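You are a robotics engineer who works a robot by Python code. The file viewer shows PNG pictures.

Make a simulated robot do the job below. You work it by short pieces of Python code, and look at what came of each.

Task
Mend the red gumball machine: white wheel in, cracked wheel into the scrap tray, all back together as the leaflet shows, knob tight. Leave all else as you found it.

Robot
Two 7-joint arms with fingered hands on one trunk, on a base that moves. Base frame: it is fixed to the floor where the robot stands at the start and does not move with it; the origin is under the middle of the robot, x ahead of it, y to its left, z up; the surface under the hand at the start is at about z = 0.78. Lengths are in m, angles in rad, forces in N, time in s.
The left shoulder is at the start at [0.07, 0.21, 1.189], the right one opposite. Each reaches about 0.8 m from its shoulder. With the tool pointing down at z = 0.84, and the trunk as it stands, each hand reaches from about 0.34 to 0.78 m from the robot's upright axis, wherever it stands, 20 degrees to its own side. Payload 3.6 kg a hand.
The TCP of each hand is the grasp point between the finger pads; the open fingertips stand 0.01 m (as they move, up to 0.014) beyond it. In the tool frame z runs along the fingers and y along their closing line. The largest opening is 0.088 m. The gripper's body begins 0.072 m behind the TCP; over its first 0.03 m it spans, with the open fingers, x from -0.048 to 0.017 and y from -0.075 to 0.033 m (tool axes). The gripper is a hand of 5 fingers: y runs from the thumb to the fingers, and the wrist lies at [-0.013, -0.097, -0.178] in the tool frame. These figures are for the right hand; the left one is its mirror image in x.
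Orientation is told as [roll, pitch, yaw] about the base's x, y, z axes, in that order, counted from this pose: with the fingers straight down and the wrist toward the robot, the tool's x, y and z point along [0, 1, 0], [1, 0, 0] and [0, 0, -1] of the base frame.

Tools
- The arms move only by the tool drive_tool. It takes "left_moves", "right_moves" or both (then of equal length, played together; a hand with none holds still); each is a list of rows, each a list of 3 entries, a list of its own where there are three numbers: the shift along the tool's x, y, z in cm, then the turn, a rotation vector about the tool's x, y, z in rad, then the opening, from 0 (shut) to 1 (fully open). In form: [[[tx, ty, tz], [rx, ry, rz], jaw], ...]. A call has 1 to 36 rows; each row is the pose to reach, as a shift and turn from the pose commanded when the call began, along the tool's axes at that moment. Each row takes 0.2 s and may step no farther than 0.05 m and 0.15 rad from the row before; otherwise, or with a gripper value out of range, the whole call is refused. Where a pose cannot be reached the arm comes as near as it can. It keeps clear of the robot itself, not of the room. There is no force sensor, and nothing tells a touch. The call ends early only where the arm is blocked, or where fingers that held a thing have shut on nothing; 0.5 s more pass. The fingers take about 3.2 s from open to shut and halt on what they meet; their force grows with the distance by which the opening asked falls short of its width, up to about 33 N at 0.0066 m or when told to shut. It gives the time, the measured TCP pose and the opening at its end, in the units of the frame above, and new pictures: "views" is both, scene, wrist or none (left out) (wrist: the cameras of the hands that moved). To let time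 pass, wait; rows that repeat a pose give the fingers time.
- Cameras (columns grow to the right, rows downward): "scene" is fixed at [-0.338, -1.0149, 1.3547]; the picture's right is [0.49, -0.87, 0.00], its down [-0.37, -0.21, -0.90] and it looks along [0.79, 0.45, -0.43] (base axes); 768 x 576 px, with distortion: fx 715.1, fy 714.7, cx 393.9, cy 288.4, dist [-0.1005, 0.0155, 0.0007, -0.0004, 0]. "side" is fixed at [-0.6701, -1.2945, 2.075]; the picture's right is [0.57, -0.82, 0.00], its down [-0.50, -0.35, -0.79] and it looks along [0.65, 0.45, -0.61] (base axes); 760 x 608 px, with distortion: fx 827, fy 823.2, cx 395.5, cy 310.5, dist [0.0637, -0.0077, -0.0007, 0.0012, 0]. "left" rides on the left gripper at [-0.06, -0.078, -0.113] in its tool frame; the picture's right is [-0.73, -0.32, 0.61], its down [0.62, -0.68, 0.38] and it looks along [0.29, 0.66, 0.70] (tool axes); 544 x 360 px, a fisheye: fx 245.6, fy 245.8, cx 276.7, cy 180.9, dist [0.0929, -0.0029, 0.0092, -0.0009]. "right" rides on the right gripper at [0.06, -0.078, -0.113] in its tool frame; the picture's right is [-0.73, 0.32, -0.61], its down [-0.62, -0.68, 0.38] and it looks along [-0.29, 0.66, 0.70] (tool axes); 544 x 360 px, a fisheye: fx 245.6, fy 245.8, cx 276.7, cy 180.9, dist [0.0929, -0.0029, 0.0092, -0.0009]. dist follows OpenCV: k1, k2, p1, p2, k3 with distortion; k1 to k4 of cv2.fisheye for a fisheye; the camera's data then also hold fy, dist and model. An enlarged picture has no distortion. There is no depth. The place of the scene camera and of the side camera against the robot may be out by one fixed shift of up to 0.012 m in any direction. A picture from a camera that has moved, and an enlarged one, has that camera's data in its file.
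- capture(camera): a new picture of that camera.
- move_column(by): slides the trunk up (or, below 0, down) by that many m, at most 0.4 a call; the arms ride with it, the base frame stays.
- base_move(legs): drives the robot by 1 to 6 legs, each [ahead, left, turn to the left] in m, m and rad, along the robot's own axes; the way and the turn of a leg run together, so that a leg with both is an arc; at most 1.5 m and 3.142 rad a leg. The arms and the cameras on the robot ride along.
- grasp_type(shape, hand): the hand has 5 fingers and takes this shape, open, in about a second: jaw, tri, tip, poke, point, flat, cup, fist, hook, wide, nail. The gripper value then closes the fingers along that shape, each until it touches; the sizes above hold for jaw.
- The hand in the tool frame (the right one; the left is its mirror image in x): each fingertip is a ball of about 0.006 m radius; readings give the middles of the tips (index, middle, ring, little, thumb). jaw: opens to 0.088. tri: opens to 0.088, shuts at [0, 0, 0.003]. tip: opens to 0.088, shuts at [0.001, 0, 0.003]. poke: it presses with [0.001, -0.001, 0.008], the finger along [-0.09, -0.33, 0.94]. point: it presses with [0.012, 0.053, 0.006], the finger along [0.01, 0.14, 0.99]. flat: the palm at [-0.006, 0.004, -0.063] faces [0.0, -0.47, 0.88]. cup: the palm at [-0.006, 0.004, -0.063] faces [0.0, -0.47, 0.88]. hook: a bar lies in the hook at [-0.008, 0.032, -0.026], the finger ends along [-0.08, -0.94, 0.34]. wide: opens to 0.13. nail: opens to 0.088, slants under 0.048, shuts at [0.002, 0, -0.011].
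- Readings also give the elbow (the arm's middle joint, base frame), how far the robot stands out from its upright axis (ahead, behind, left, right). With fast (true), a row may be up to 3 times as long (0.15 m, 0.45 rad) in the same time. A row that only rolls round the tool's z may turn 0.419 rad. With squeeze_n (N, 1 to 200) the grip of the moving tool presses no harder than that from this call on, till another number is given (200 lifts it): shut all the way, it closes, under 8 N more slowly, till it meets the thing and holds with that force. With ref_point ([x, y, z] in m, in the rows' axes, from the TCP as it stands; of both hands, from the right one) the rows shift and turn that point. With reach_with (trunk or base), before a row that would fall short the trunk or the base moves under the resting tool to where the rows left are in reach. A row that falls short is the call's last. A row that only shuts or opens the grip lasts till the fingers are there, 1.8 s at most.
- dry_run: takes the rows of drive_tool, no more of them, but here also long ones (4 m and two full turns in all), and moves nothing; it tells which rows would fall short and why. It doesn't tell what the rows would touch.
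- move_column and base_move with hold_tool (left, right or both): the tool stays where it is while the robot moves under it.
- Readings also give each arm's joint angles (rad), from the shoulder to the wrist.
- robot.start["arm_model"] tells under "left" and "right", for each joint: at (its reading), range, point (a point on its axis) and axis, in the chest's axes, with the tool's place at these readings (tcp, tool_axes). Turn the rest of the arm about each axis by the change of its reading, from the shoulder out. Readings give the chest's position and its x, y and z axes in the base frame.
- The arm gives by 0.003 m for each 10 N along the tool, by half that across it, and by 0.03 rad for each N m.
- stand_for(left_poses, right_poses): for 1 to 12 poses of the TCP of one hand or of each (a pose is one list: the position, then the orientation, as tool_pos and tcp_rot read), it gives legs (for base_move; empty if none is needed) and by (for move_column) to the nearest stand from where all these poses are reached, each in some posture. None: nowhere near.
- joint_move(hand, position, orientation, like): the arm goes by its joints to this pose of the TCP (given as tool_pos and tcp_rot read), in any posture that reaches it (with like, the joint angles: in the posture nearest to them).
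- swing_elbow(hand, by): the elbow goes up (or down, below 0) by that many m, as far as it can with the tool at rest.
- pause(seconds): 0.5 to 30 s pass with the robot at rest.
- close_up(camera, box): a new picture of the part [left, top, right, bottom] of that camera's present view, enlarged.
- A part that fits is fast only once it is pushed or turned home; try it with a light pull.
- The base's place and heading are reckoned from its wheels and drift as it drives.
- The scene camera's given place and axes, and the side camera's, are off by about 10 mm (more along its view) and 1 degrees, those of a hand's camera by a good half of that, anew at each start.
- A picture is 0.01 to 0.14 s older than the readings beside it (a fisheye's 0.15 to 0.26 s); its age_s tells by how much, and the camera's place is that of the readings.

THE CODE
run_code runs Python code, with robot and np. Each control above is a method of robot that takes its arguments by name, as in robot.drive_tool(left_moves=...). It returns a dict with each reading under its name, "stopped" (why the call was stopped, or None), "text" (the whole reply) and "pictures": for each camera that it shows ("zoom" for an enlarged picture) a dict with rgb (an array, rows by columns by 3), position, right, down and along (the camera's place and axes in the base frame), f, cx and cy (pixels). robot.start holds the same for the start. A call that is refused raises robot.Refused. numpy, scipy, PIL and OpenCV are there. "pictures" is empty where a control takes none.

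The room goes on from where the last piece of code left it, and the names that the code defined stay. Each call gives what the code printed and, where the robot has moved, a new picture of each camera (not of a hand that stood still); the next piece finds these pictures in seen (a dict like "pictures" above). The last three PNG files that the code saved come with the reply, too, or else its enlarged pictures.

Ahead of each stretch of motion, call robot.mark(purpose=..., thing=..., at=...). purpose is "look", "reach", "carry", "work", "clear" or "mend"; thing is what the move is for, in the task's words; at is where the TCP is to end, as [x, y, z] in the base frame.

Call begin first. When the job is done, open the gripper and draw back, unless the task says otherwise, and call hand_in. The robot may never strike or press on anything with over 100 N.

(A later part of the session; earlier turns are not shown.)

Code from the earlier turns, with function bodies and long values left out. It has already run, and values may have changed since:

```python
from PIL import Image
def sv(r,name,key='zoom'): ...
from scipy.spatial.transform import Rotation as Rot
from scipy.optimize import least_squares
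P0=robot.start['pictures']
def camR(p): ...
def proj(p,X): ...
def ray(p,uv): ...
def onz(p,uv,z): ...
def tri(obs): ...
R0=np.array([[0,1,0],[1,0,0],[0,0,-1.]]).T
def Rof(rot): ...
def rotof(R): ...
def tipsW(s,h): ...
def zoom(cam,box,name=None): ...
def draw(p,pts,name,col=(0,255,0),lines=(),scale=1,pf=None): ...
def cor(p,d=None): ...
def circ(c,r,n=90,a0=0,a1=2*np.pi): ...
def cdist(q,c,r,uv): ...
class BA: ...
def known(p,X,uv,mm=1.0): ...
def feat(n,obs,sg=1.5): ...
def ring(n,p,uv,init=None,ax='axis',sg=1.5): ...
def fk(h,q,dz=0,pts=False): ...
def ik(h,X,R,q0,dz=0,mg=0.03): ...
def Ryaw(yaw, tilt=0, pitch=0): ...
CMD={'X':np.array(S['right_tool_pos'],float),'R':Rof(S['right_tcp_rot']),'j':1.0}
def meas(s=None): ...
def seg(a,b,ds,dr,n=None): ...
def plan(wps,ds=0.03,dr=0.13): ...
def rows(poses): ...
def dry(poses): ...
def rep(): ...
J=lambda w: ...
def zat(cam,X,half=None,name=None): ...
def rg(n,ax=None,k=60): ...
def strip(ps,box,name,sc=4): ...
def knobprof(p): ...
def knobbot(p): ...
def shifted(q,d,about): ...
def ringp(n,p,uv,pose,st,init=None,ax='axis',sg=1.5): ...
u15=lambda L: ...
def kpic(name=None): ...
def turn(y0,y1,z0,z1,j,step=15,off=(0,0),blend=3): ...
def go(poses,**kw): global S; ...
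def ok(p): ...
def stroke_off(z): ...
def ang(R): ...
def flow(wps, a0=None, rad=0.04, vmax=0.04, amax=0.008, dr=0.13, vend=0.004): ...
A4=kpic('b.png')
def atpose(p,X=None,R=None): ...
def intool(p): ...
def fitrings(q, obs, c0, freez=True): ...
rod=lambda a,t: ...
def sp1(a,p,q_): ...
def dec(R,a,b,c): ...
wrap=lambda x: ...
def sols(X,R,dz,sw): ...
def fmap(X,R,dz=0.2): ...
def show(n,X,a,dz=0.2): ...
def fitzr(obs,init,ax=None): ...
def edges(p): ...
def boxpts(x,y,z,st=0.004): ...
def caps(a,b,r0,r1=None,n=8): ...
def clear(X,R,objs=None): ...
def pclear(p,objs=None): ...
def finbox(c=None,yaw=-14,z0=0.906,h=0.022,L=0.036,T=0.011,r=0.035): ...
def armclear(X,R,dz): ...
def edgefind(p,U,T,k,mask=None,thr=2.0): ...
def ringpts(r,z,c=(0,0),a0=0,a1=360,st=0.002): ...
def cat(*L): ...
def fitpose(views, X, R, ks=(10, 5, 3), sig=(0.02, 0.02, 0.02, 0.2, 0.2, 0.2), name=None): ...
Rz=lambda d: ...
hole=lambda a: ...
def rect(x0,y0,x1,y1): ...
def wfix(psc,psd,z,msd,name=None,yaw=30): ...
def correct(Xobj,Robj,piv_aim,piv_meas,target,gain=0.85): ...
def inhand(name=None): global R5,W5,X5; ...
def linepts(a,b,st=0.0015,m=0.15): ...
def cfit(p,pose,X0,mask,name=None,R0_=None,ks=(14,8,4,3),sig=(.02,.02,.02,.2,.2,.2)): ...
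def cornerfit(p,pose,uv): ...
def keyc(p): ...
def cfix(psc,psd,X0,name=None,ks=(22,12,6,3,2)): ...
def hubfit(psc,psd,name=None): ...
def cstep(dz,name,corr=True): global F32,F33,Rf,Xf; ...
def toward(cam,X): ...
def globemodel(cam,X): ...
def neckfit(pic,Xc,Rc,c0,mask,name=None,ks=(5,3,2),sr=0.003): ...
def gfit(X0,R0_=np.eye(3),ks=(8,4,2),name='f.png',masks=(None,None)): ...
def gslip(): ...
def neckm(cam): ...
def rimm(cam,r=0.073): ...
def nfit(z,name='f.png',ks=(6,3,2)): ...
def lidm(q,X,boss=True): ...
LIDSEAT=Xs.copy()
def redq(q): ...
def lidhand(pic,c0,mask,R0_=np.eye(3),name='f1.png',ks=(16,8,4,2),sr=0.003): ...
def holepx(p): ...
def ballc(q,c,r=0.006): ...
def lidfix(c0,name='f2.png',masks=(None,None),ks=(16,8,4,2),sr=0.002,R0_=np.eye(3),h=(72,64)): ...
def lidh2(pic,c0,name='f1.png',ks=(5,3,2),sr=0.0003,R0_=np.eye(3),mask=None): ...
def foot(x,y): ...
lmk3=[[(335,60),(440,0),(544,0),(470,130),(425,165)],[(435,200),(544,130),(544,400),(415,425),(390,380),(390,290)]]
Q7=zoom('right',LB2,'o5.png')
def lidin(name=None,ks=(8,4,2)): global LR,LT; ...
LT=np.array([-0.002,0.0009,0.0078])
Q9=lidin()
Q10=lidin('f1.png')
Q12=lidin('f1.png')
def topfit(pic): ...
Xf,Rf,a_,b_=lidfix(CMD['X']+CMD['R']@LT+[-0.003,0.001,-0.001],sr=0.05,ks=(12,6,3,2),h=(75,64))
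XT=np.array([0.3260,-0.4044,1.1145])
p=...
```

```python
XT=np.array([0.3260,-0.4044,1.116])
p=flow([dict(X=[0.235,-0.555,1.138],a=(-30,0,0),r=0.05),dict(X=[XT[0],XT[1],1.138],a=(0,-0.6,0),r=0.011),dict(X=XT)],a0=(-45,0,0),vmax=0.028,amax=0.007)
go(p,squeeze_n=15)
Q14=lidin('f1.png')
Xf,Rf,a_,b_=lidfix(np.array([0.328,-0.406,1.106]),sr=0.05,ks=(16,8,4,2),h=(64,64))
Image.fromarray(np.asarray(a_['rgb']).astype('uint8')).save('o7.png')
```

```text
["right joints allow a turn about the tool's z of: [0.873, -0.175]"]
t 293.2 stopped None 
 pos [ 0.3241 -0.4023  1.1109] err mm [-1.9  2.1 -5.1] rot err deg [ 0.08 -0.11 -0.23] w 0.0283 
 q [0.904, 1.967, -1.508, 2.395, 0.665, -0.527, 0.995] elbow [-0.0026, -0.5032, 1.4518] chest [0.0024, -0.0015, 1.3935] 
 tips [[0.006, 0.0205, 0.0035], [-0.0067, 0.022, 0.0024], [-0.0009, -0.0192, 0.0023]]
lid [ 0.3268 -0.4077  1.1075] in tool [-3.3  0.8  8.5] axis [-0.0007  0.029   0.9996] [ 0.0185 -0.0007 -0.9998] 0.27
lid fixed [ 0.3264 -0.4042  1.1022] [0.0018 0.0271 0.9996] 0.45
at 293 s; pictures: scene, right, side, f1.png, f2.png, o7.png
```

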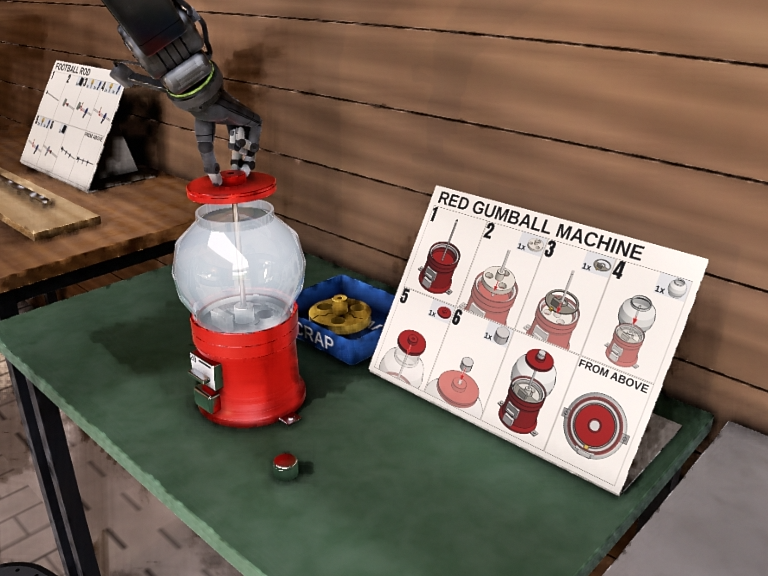

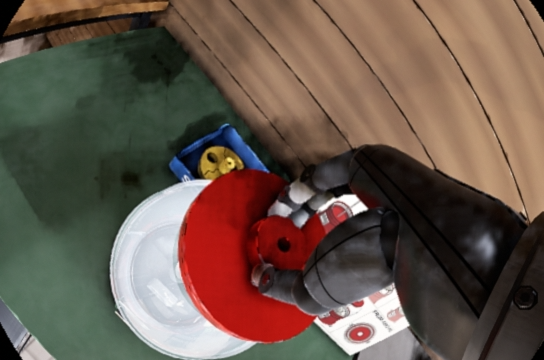

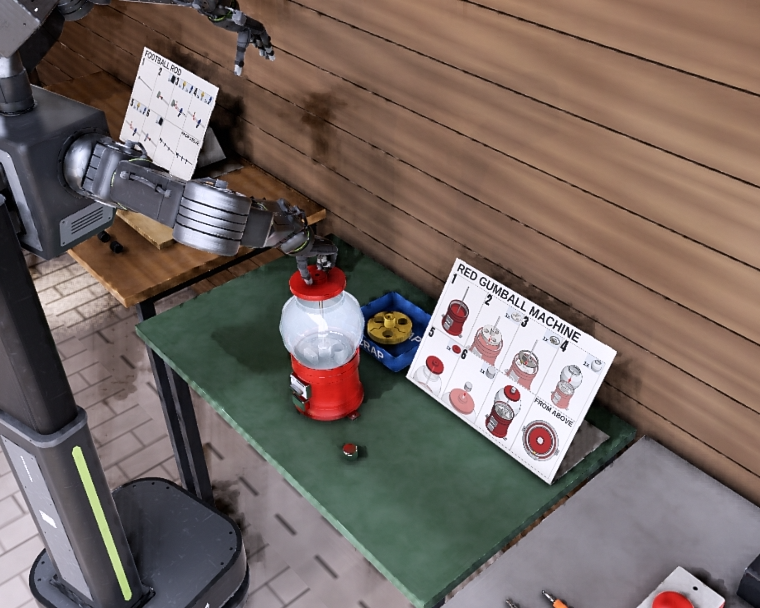

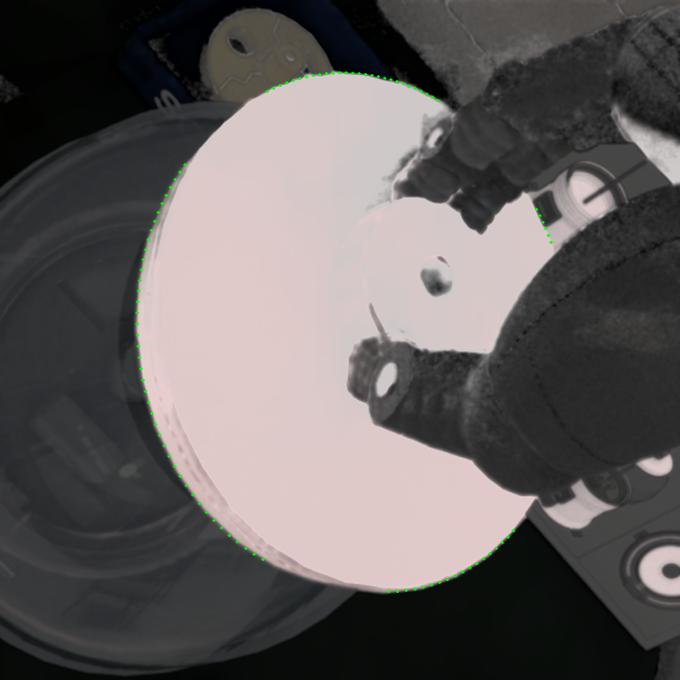

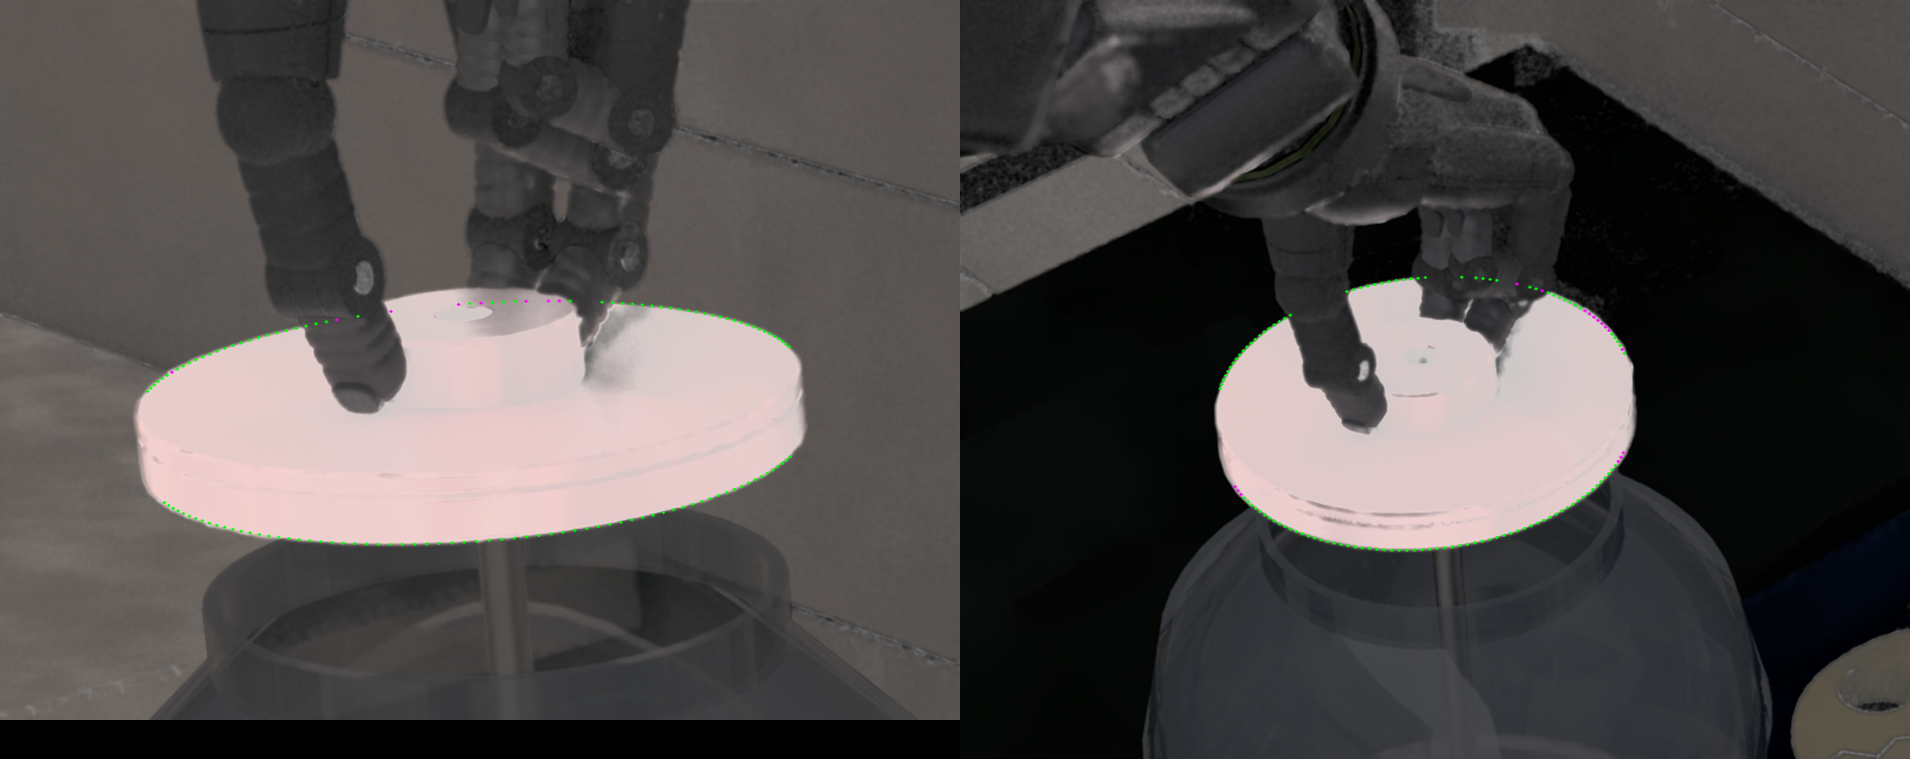

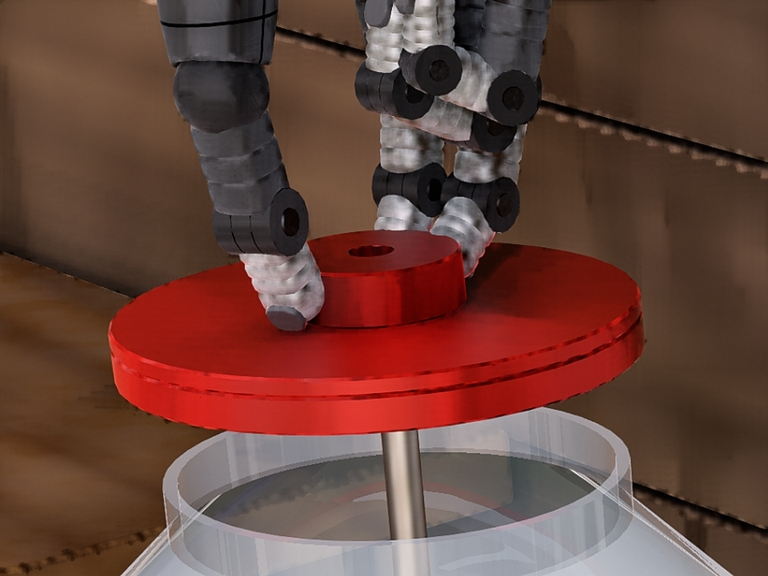

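```python
RT_=np.array([0.3280,-0.4061])
Rb=Rot.from_rotvec(np.cross([0,0,1.],Rf[:,2]+[0.003,0.003,0])).as_matrix()
Xn,Rn=correct(Xf,Rb,CMD['X']+CMD['R']@LT,Xf,[*RT_,1.1026],gain=0.8); print((Xn-CMD['X'])*1000,ang(Rn))
go(plan([dict(X=Xn,R=Rn,n=2)]),squeeze_n=15)
Q14=lidin()
Xf,Rf,a_,b_=lidfix(np.array([*RT_,1.1026]),sr=0.05,ks=(8,4,2),h=(64,64))
Q15=zoom('side',[296,255,344,293],'o7.png')
```

```text
[ 1.5268 -2.0934  0.5132] [0.0003 0.7817 0.2184]
["right joints allow a turn about the tool's z of: [0.873, -0.175]"]
t 294.1 stopped None 
 pos [ 0.3266 -0.4043  1.1128] err mm [-0.9  2.2 -3.7] rot err deg [-0.04  0.05 -0.23] w 0.0283 
 q [0.888, 1.976, -1.492, 2.375, 0.71, -0.489, 0.967] elbow [-0.002, -0.5004, 1.454] chest [0.0025, -0.0015, 1.3935] 
 tips [[0.006, 0.0205, 0.0035], [-0.0067, 0.022, 0.0024], [-0.0009, -0.0192, 0.0023]]
lid [ 0.3284 -0.4096  1.108 ] in tool [-3.3  0.9  8.5] axis [-0.0048  0.0071  1.    ] [ 0.0207 -0.001  -0.9998] 0.28
lid fixed [ 0.3277 -0.4067  1.1035] [-0.0005  0.0063  1.    ] 0.32
at 294 s; pictures: scene, side, f2.png, o7.png
```

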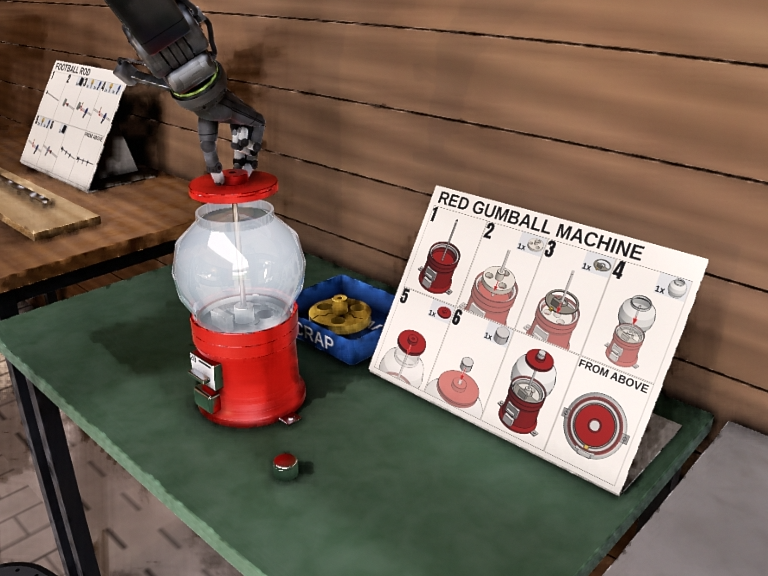

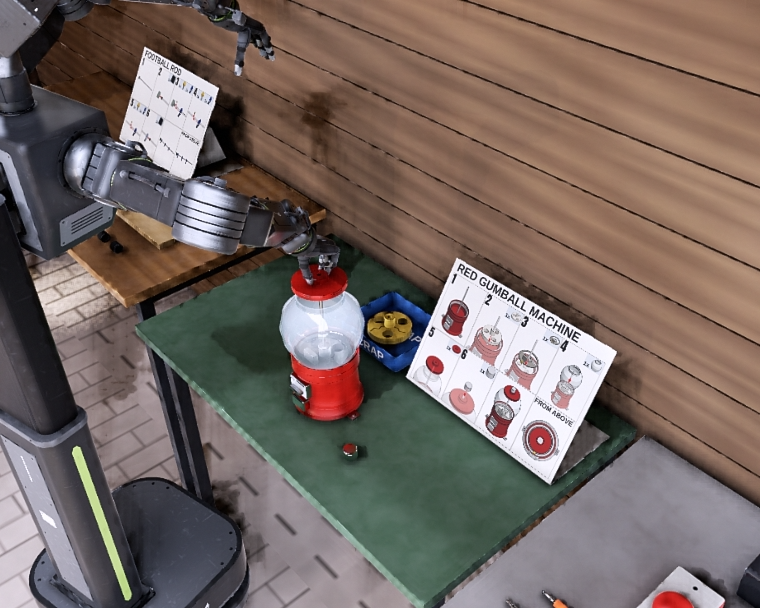

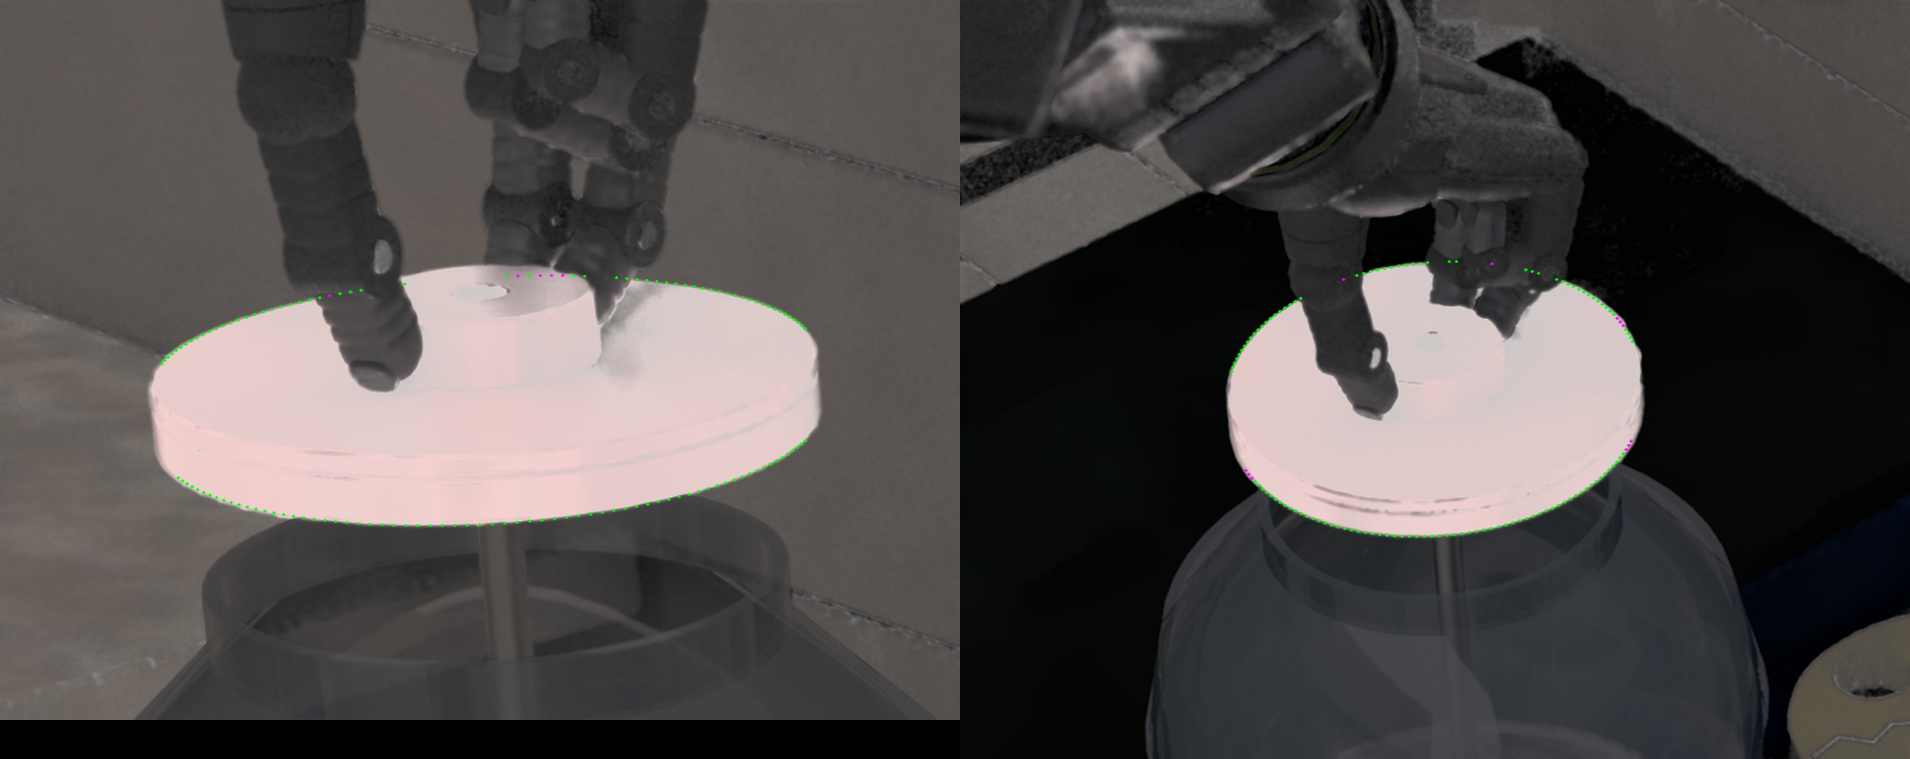

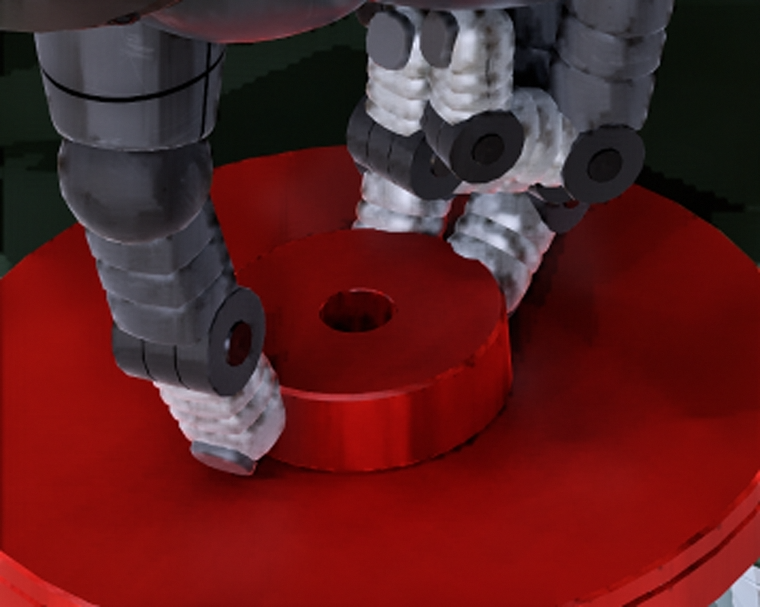

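```python
X1=CMD['X']+[0.0002,0.0005,-0.002]
go(plan([dict(X=X1,n=1),dict(X=X1+[0,0,-0.005],n=2)]),squeeze_n=15)
Q14=lidin()
Xf,Rf,a_,b_=lidfix(np.array([*RT_,1.097]),sr=0.05,ks=(12,6,3,2),h=(64,64))
```

```text
["right joints allow a turn about the tool's z of: [0.873, -0.175]"]
t 295.0 stopped None 
 pos [ 0.3265 -0.4042  1.1063] err mm [-1.2  1.8 -3.2] rot err deg [-0.04  0.05 -0.23] w 0.0283 
 q [0.897, 1.955, -1.513, 2.363, 0.679, -0.49, 0.988] elbow [-0.0007, -0.5073, 1.4508] chest [0.0024, -0.0014, 1.3935] 
 tips [[0.006, 0.0205, 0.0035], [-0.0083, 0.0217, 0.0038], [0.0016, -0.0197, 0.0023]]
lid [ 0.3285 -0.4086  1.1011] in tool [-2.8  0.8  8.4] axis [-0.0028  0.0158  0.9999] [ 0.0295  0.001  -0.9996] 0.26
lid fixed [ 0.3295 -0.4058  1.0978] [-0.0005  0.0115  0.9999] 0.49
at 295 s; pictures: scene, right, side, f2.png
```

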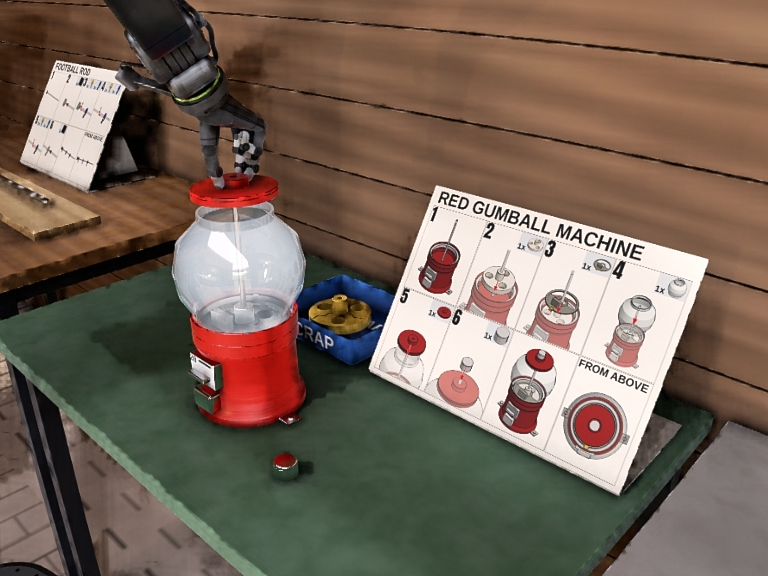

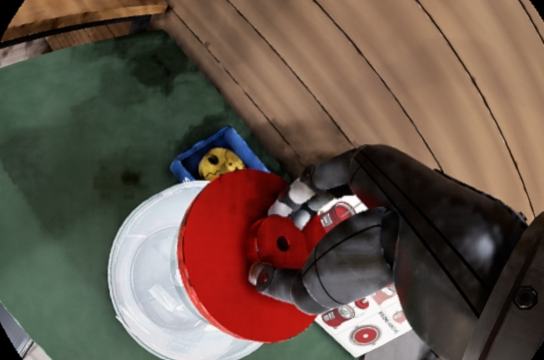

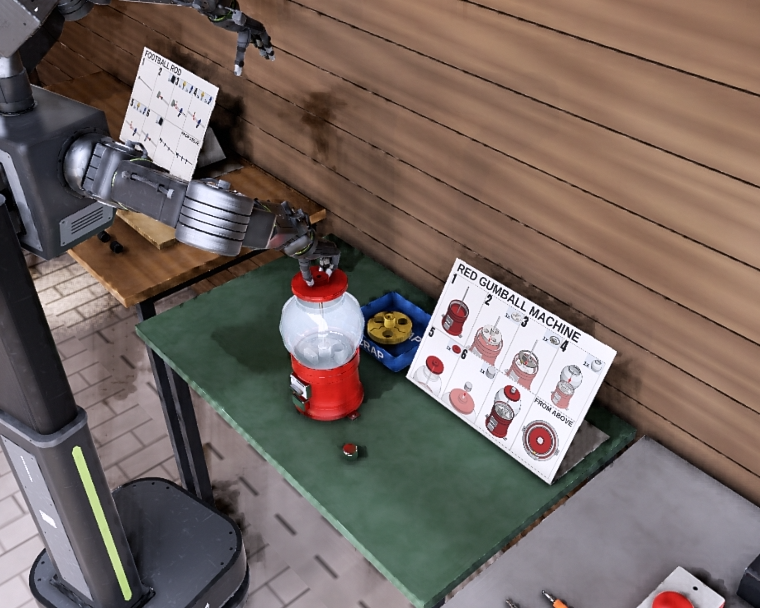

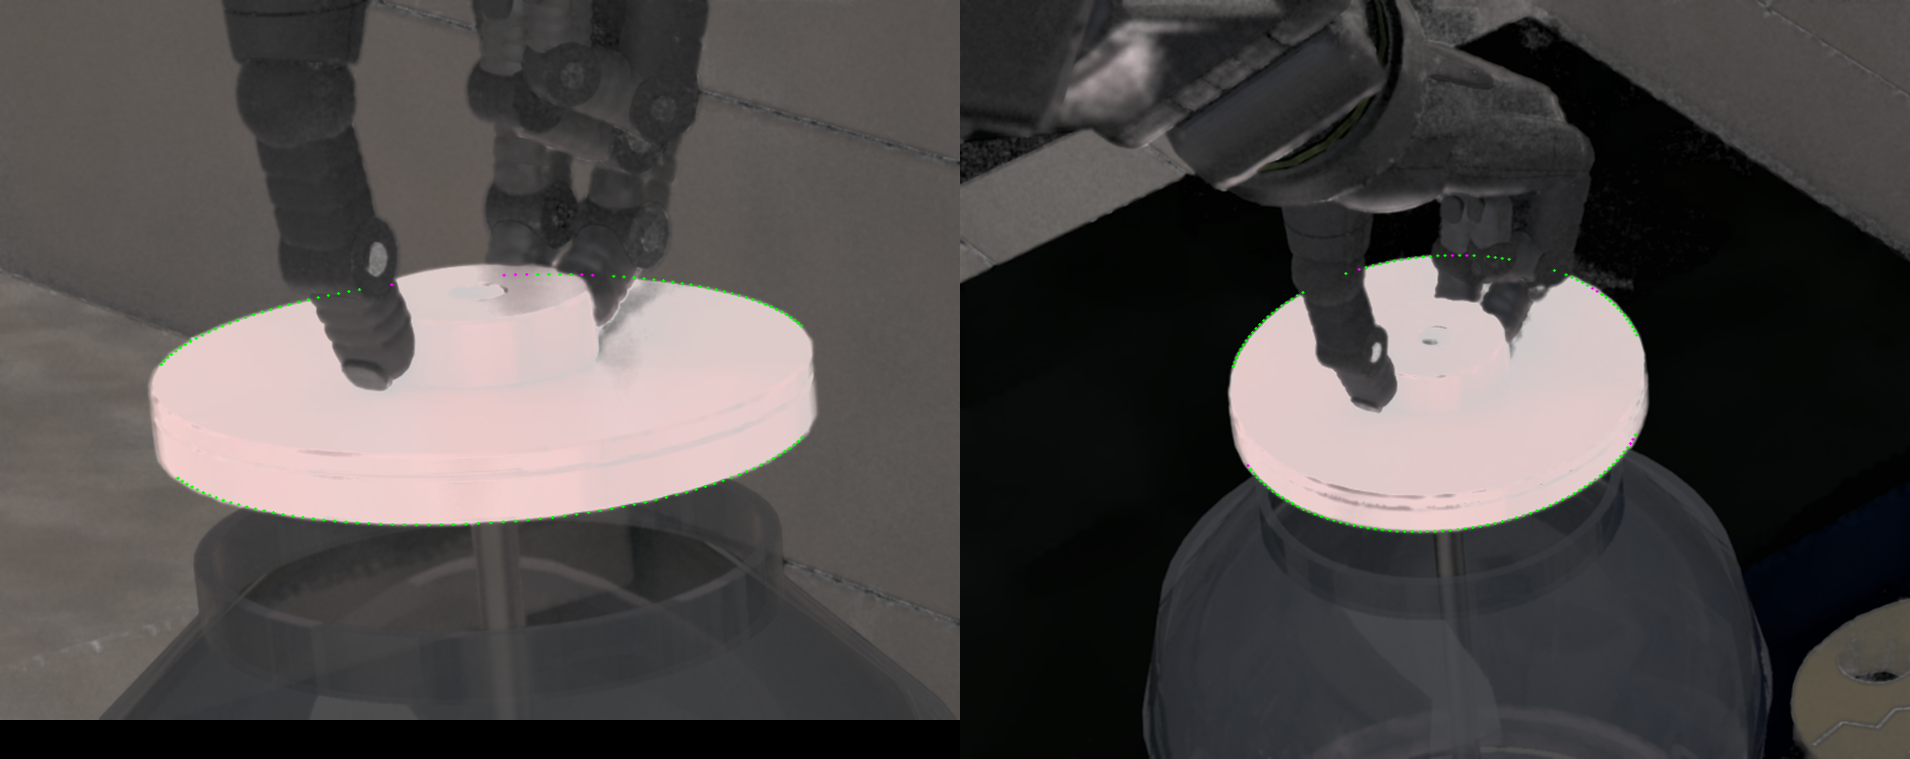

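```python
a0_=ang(CMD['R'])
p=flow([dict(X=CMD['X']+[-0.0003,0.0,-0.0235],a=(0,a0_[1]+0.6,a0_[2]))],a0=a0_,vmax=0.005,vend=0.003)
go(p,squeeze_n=15)
Q14=lidin()
Xf,Rf,a_,b_=lidfix(np.array([*RT_,1.074]),sr=0.05,ks=(12,6,3,2),h=(64,64))
Image.fromarray(np.asarray(a_['rgb']).astype('uint8')).save('o7.png')
```

```text
["right joints allow a turn about the tool's z of: [0.873, -0.175]"]
t 296.8 stopped None 
 pos [ 0.325  -0.4037  1.0843] err mm [-2.4  2.3 -1.7] rot err deg [ 0.28 -0.01 -0.28] w 0.0287 
 q [0.927, 1.913, -1.614, 2.325, 0.555, -0.456, 1.072] elbow [0.0095, -0.5102, 1.4344] chest [0.0028, -0.001, 1.3935] 
 tips [[0.006, 0.0205, 0.0035], [-0.0063, 0.0216, 0.0025], [-0.0003, -0.0188, 0.002]]
lid [ 0.3288 -0.4092  1.0772] in tool [-3.4  1.3  8.8] axis [ 0.0032 -0.0102  0.9999] [ 0.0139  0.0071 -0.9999] 0.26
lid fixed [ 0.3284 -0.4057  1.0743] [-0.0049 -0.0148  0.9999] 0.27
at 297 s; pictures: scene, right, side, f2.png, o7.png
```

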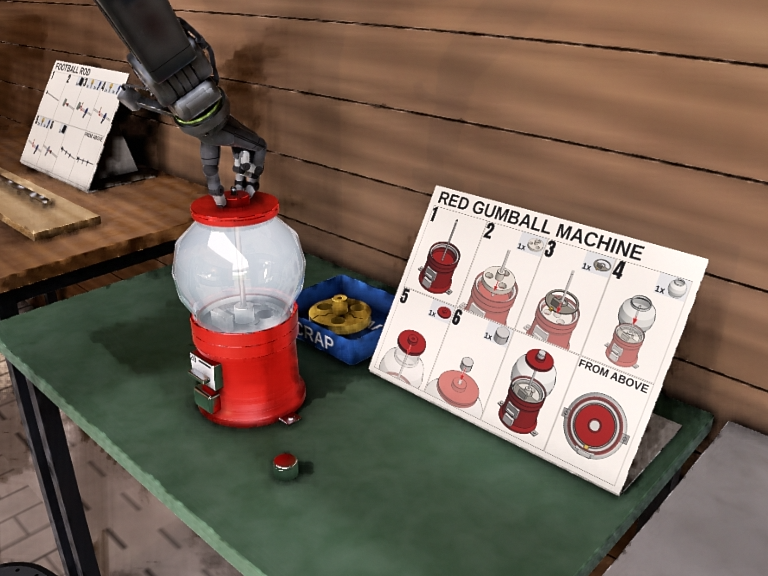

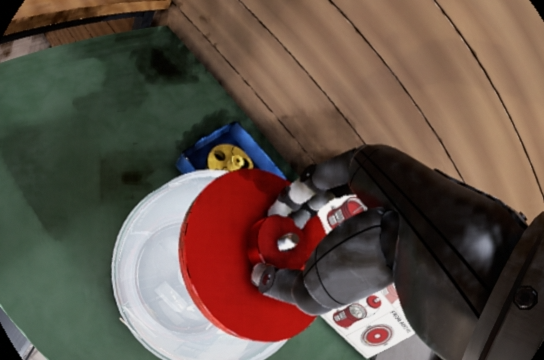

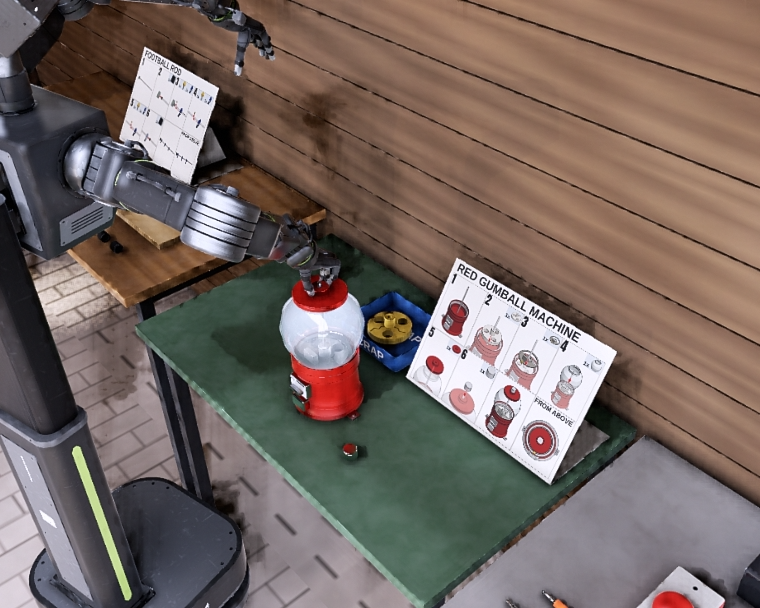

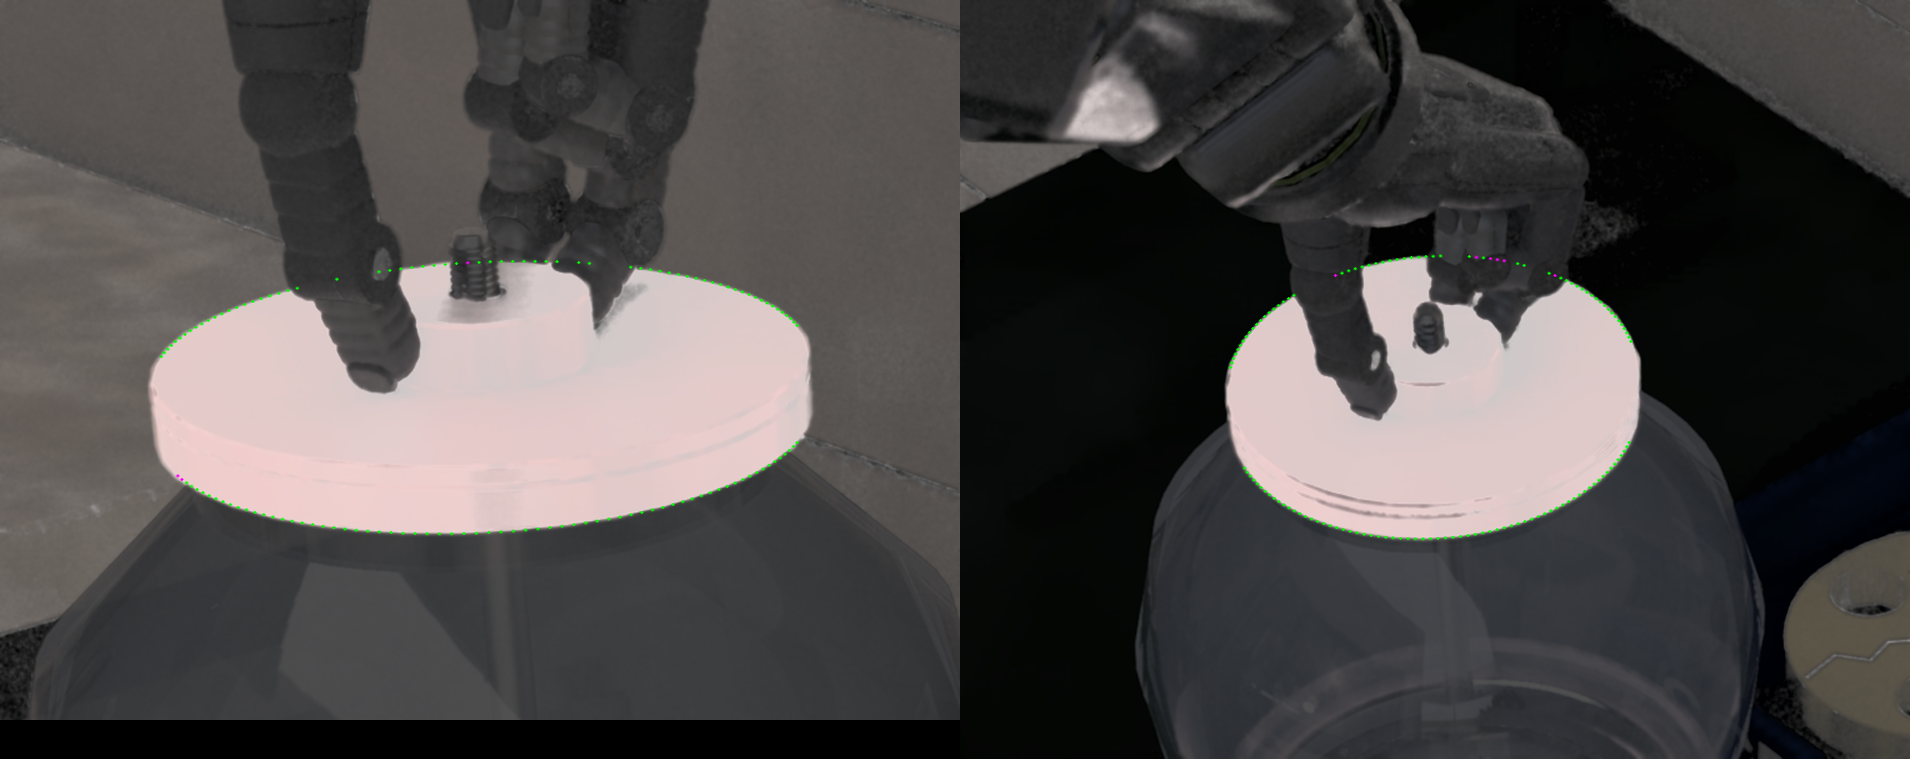

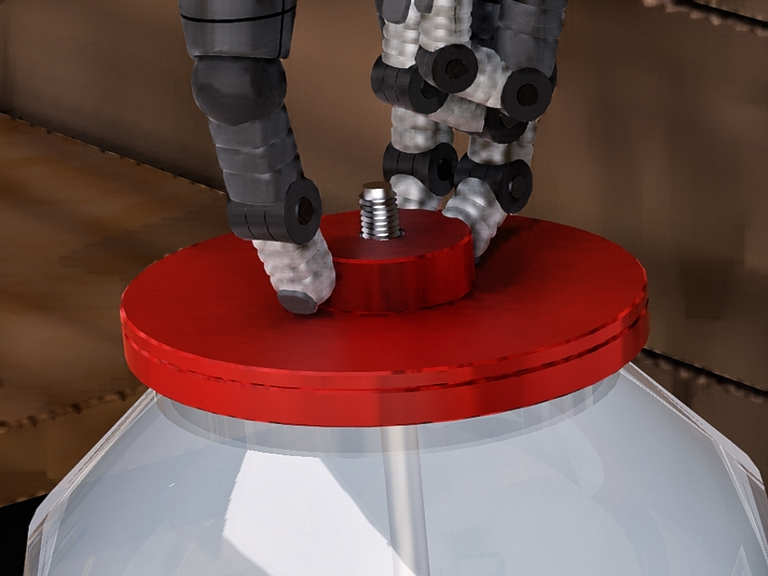

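```python
go(plan([dict(X=CMD['X']+[-0.0002,0,-0.0047],R=Ryaw(0,0.7,0.1),n=2)]),squeeze_n=15)
Xf,Rf,a_,b_=lidfix(np.array([*RT_,1.070]),sr=0.05,ks=(8,4,2),h=(64,64),name=None); print('seat',LIDSEAT)
U1=kpic(); strip([A4,U1],[200,200,768,576],'o7.png',1)
KC=np.array([0.213,-0.549])
u=proj(cor(P0['scene']),[*KC,0.79])[0]; U2=zoom('scene',[u[0]-32,u[1]-24,u[0]+32,u[1]+24],'u2.png')
u=proj(cor(P0['side']),[*KC,0.79])[0]; U3=zoom('side',[u[0]-25,u[1]-20,u[0]+25,u[1]+20],'u3.png')
```

```text
["right joints allow a turn about the tool's z of: [0.873, -0.349]"]
t 297.8 stopped None 
 pos [ 0.325  -0.4045  1.0781] err mm [-2.2  1.5 -3.2] rot err deg [-0.01 -0.19 -0.17] w 0.0287 
 q [0.941, 1.899, -1.639, 2.321, 0.508, -0.473, 1.098] elbow [0.0138, -0.5115, 1.4337] chest [0.0024, -0.0024, 1.3937] 
 tips [[0.006, 0.0205, 0.0035], [-0.0073, 0.0229, 0.0026], [-0.0003, -0.0188, 0.002]]
lid fixed [ 0.3285 -0.4056  1.0694] [-0.0066 -0.0059  1.    ] 0.26
seat [ 0.3281 -0.406   1.0698]
at 298 s; pictures: scene, right, side, o7.png, u2.png, u3.png
```

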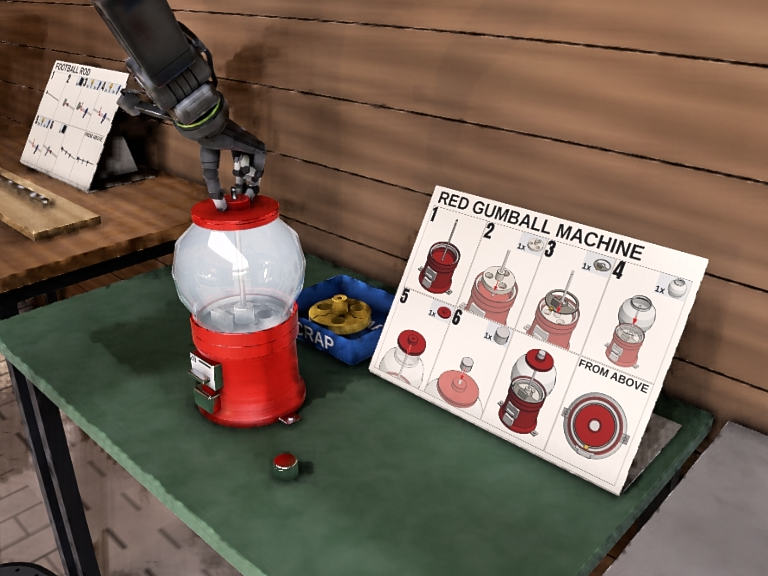

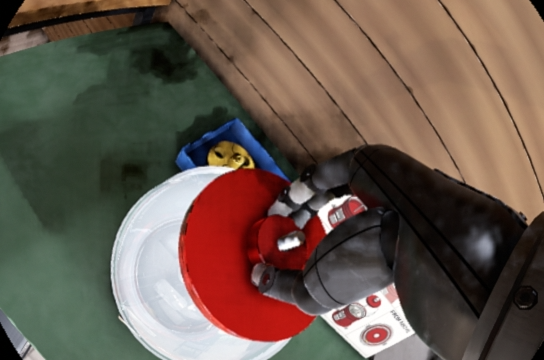

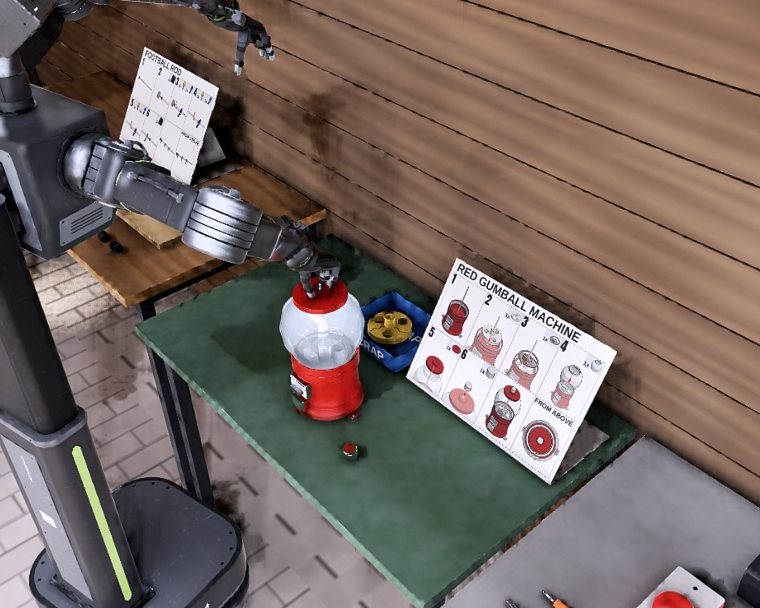

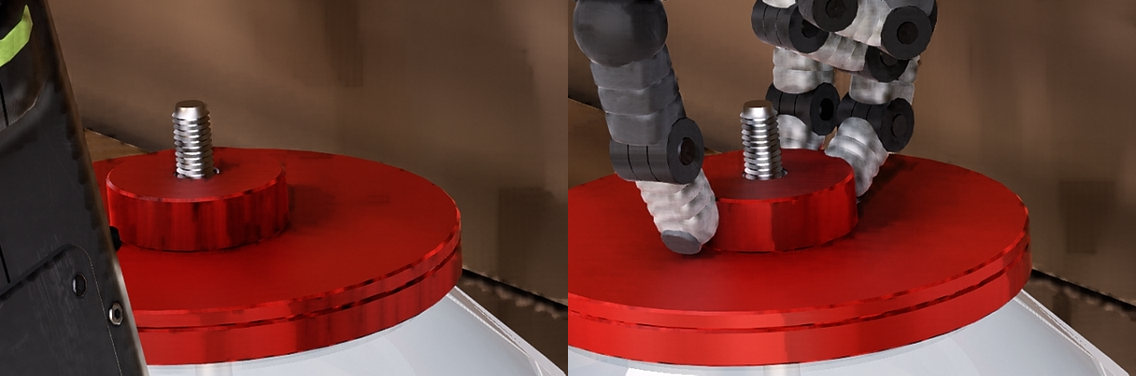

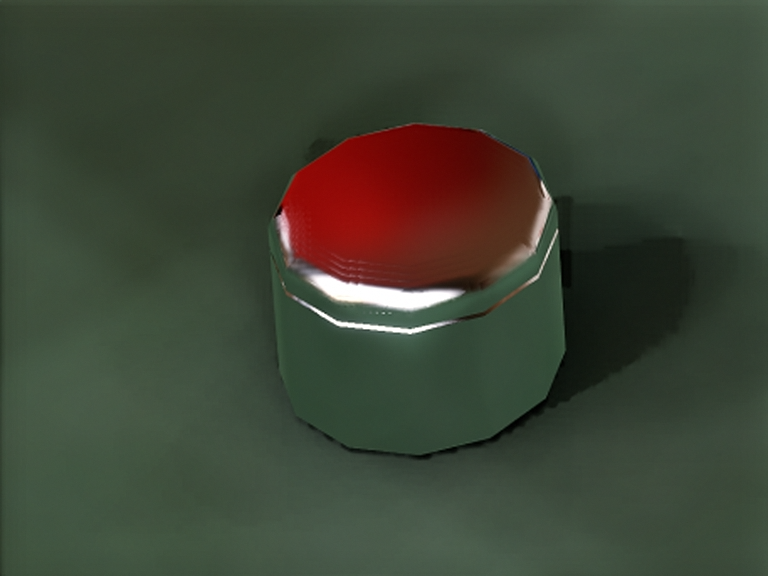

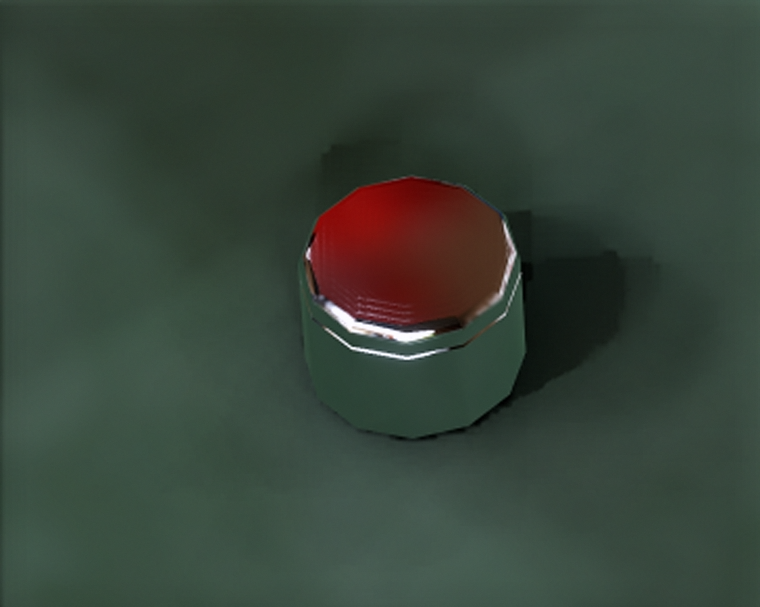

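```python
qa,qb=cor(U2),cor(U3)
Va=[(280,372),(296,416),(349,448),(420,457),(491,440),(546,400),(566,349)]; Vb=[(305,355),(321,400),(361,430),(413,439),(466,427),(508,396),(526,351)]
def F(v):
    o=[]
    for q,V in((qa,Va),(qb,Vb)):
        a=np.radians(v[3]+30*np.arange(-3,4)); P=np.stack([v[0]+v[4]*np.cos(a),v[1]+v[4]*np.sin(a),np.full(7,v[2])],1); o.append((proj(q,P)-V).ravel())
    return np.concatenate(o)
r=least_squares(F,[0.213,-0.549,0.781,222,0.0146],x_scale=[.001,.001,.001,1,.001]); print(r.x,np.round(r.fun,0))
KC=r.x[:2].copy(); ky=((r.x[3]+15)-180+15)%30-15; print('flat yaw',ky)
RKN=Ryaw(ky); XK=np.array([KC[0]+0.002,KC[1]-0.001,1.095])
sv_=dict(CMD); CMD['j']=0.55
p=flow([dict(X=[0.327,-0.406,1.128],a=(0,0,0),r=0.02),dict(X=[0.262,-0.49,1.128],r=0.04,a=(ky*0.6,0,0)),dict(X=XK,a=(ky,0,0))],a0=ang(CMD['R']),vmax=0.03); CMD.update(sv_)
print(len(p),ok(p)); print(np.round([q[0] for q in p],3))
```

```text
[  0.2134  -0.5534   0.7808 215.7267   0.015 ] [ 1. -1.  1.  1. -0.  0.  0. -1.  2. -2.  0. -0. -0.  3.  0.  2. -3. -1. -4. -1. -1. -0.  2. -1.  1. -1. -1.  2.]
flat yaw -9.273268361792049
12 True
[[ 0.327 -0.406  1.091]
 [ 0.327 -0.406  1.107]
 [ 0.325 -0.409  1.122]
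 [ 0.316 -0.42   1.128]
 [ 0.305 -0.434  1.128]
 [ 0.29  -0.454  1.128]
 [ 0.273 -0.477  1.127]
 [ 0.255 -0.499  1.121]
 [ 0.24  -0.521  1.112]
 [ 0.228 -0.538  1.104]
 [ 0.219 -0.549  1.098]
 [ 0.215 -0.554  1.095]]
at 298 s; pictures: scene, side
```

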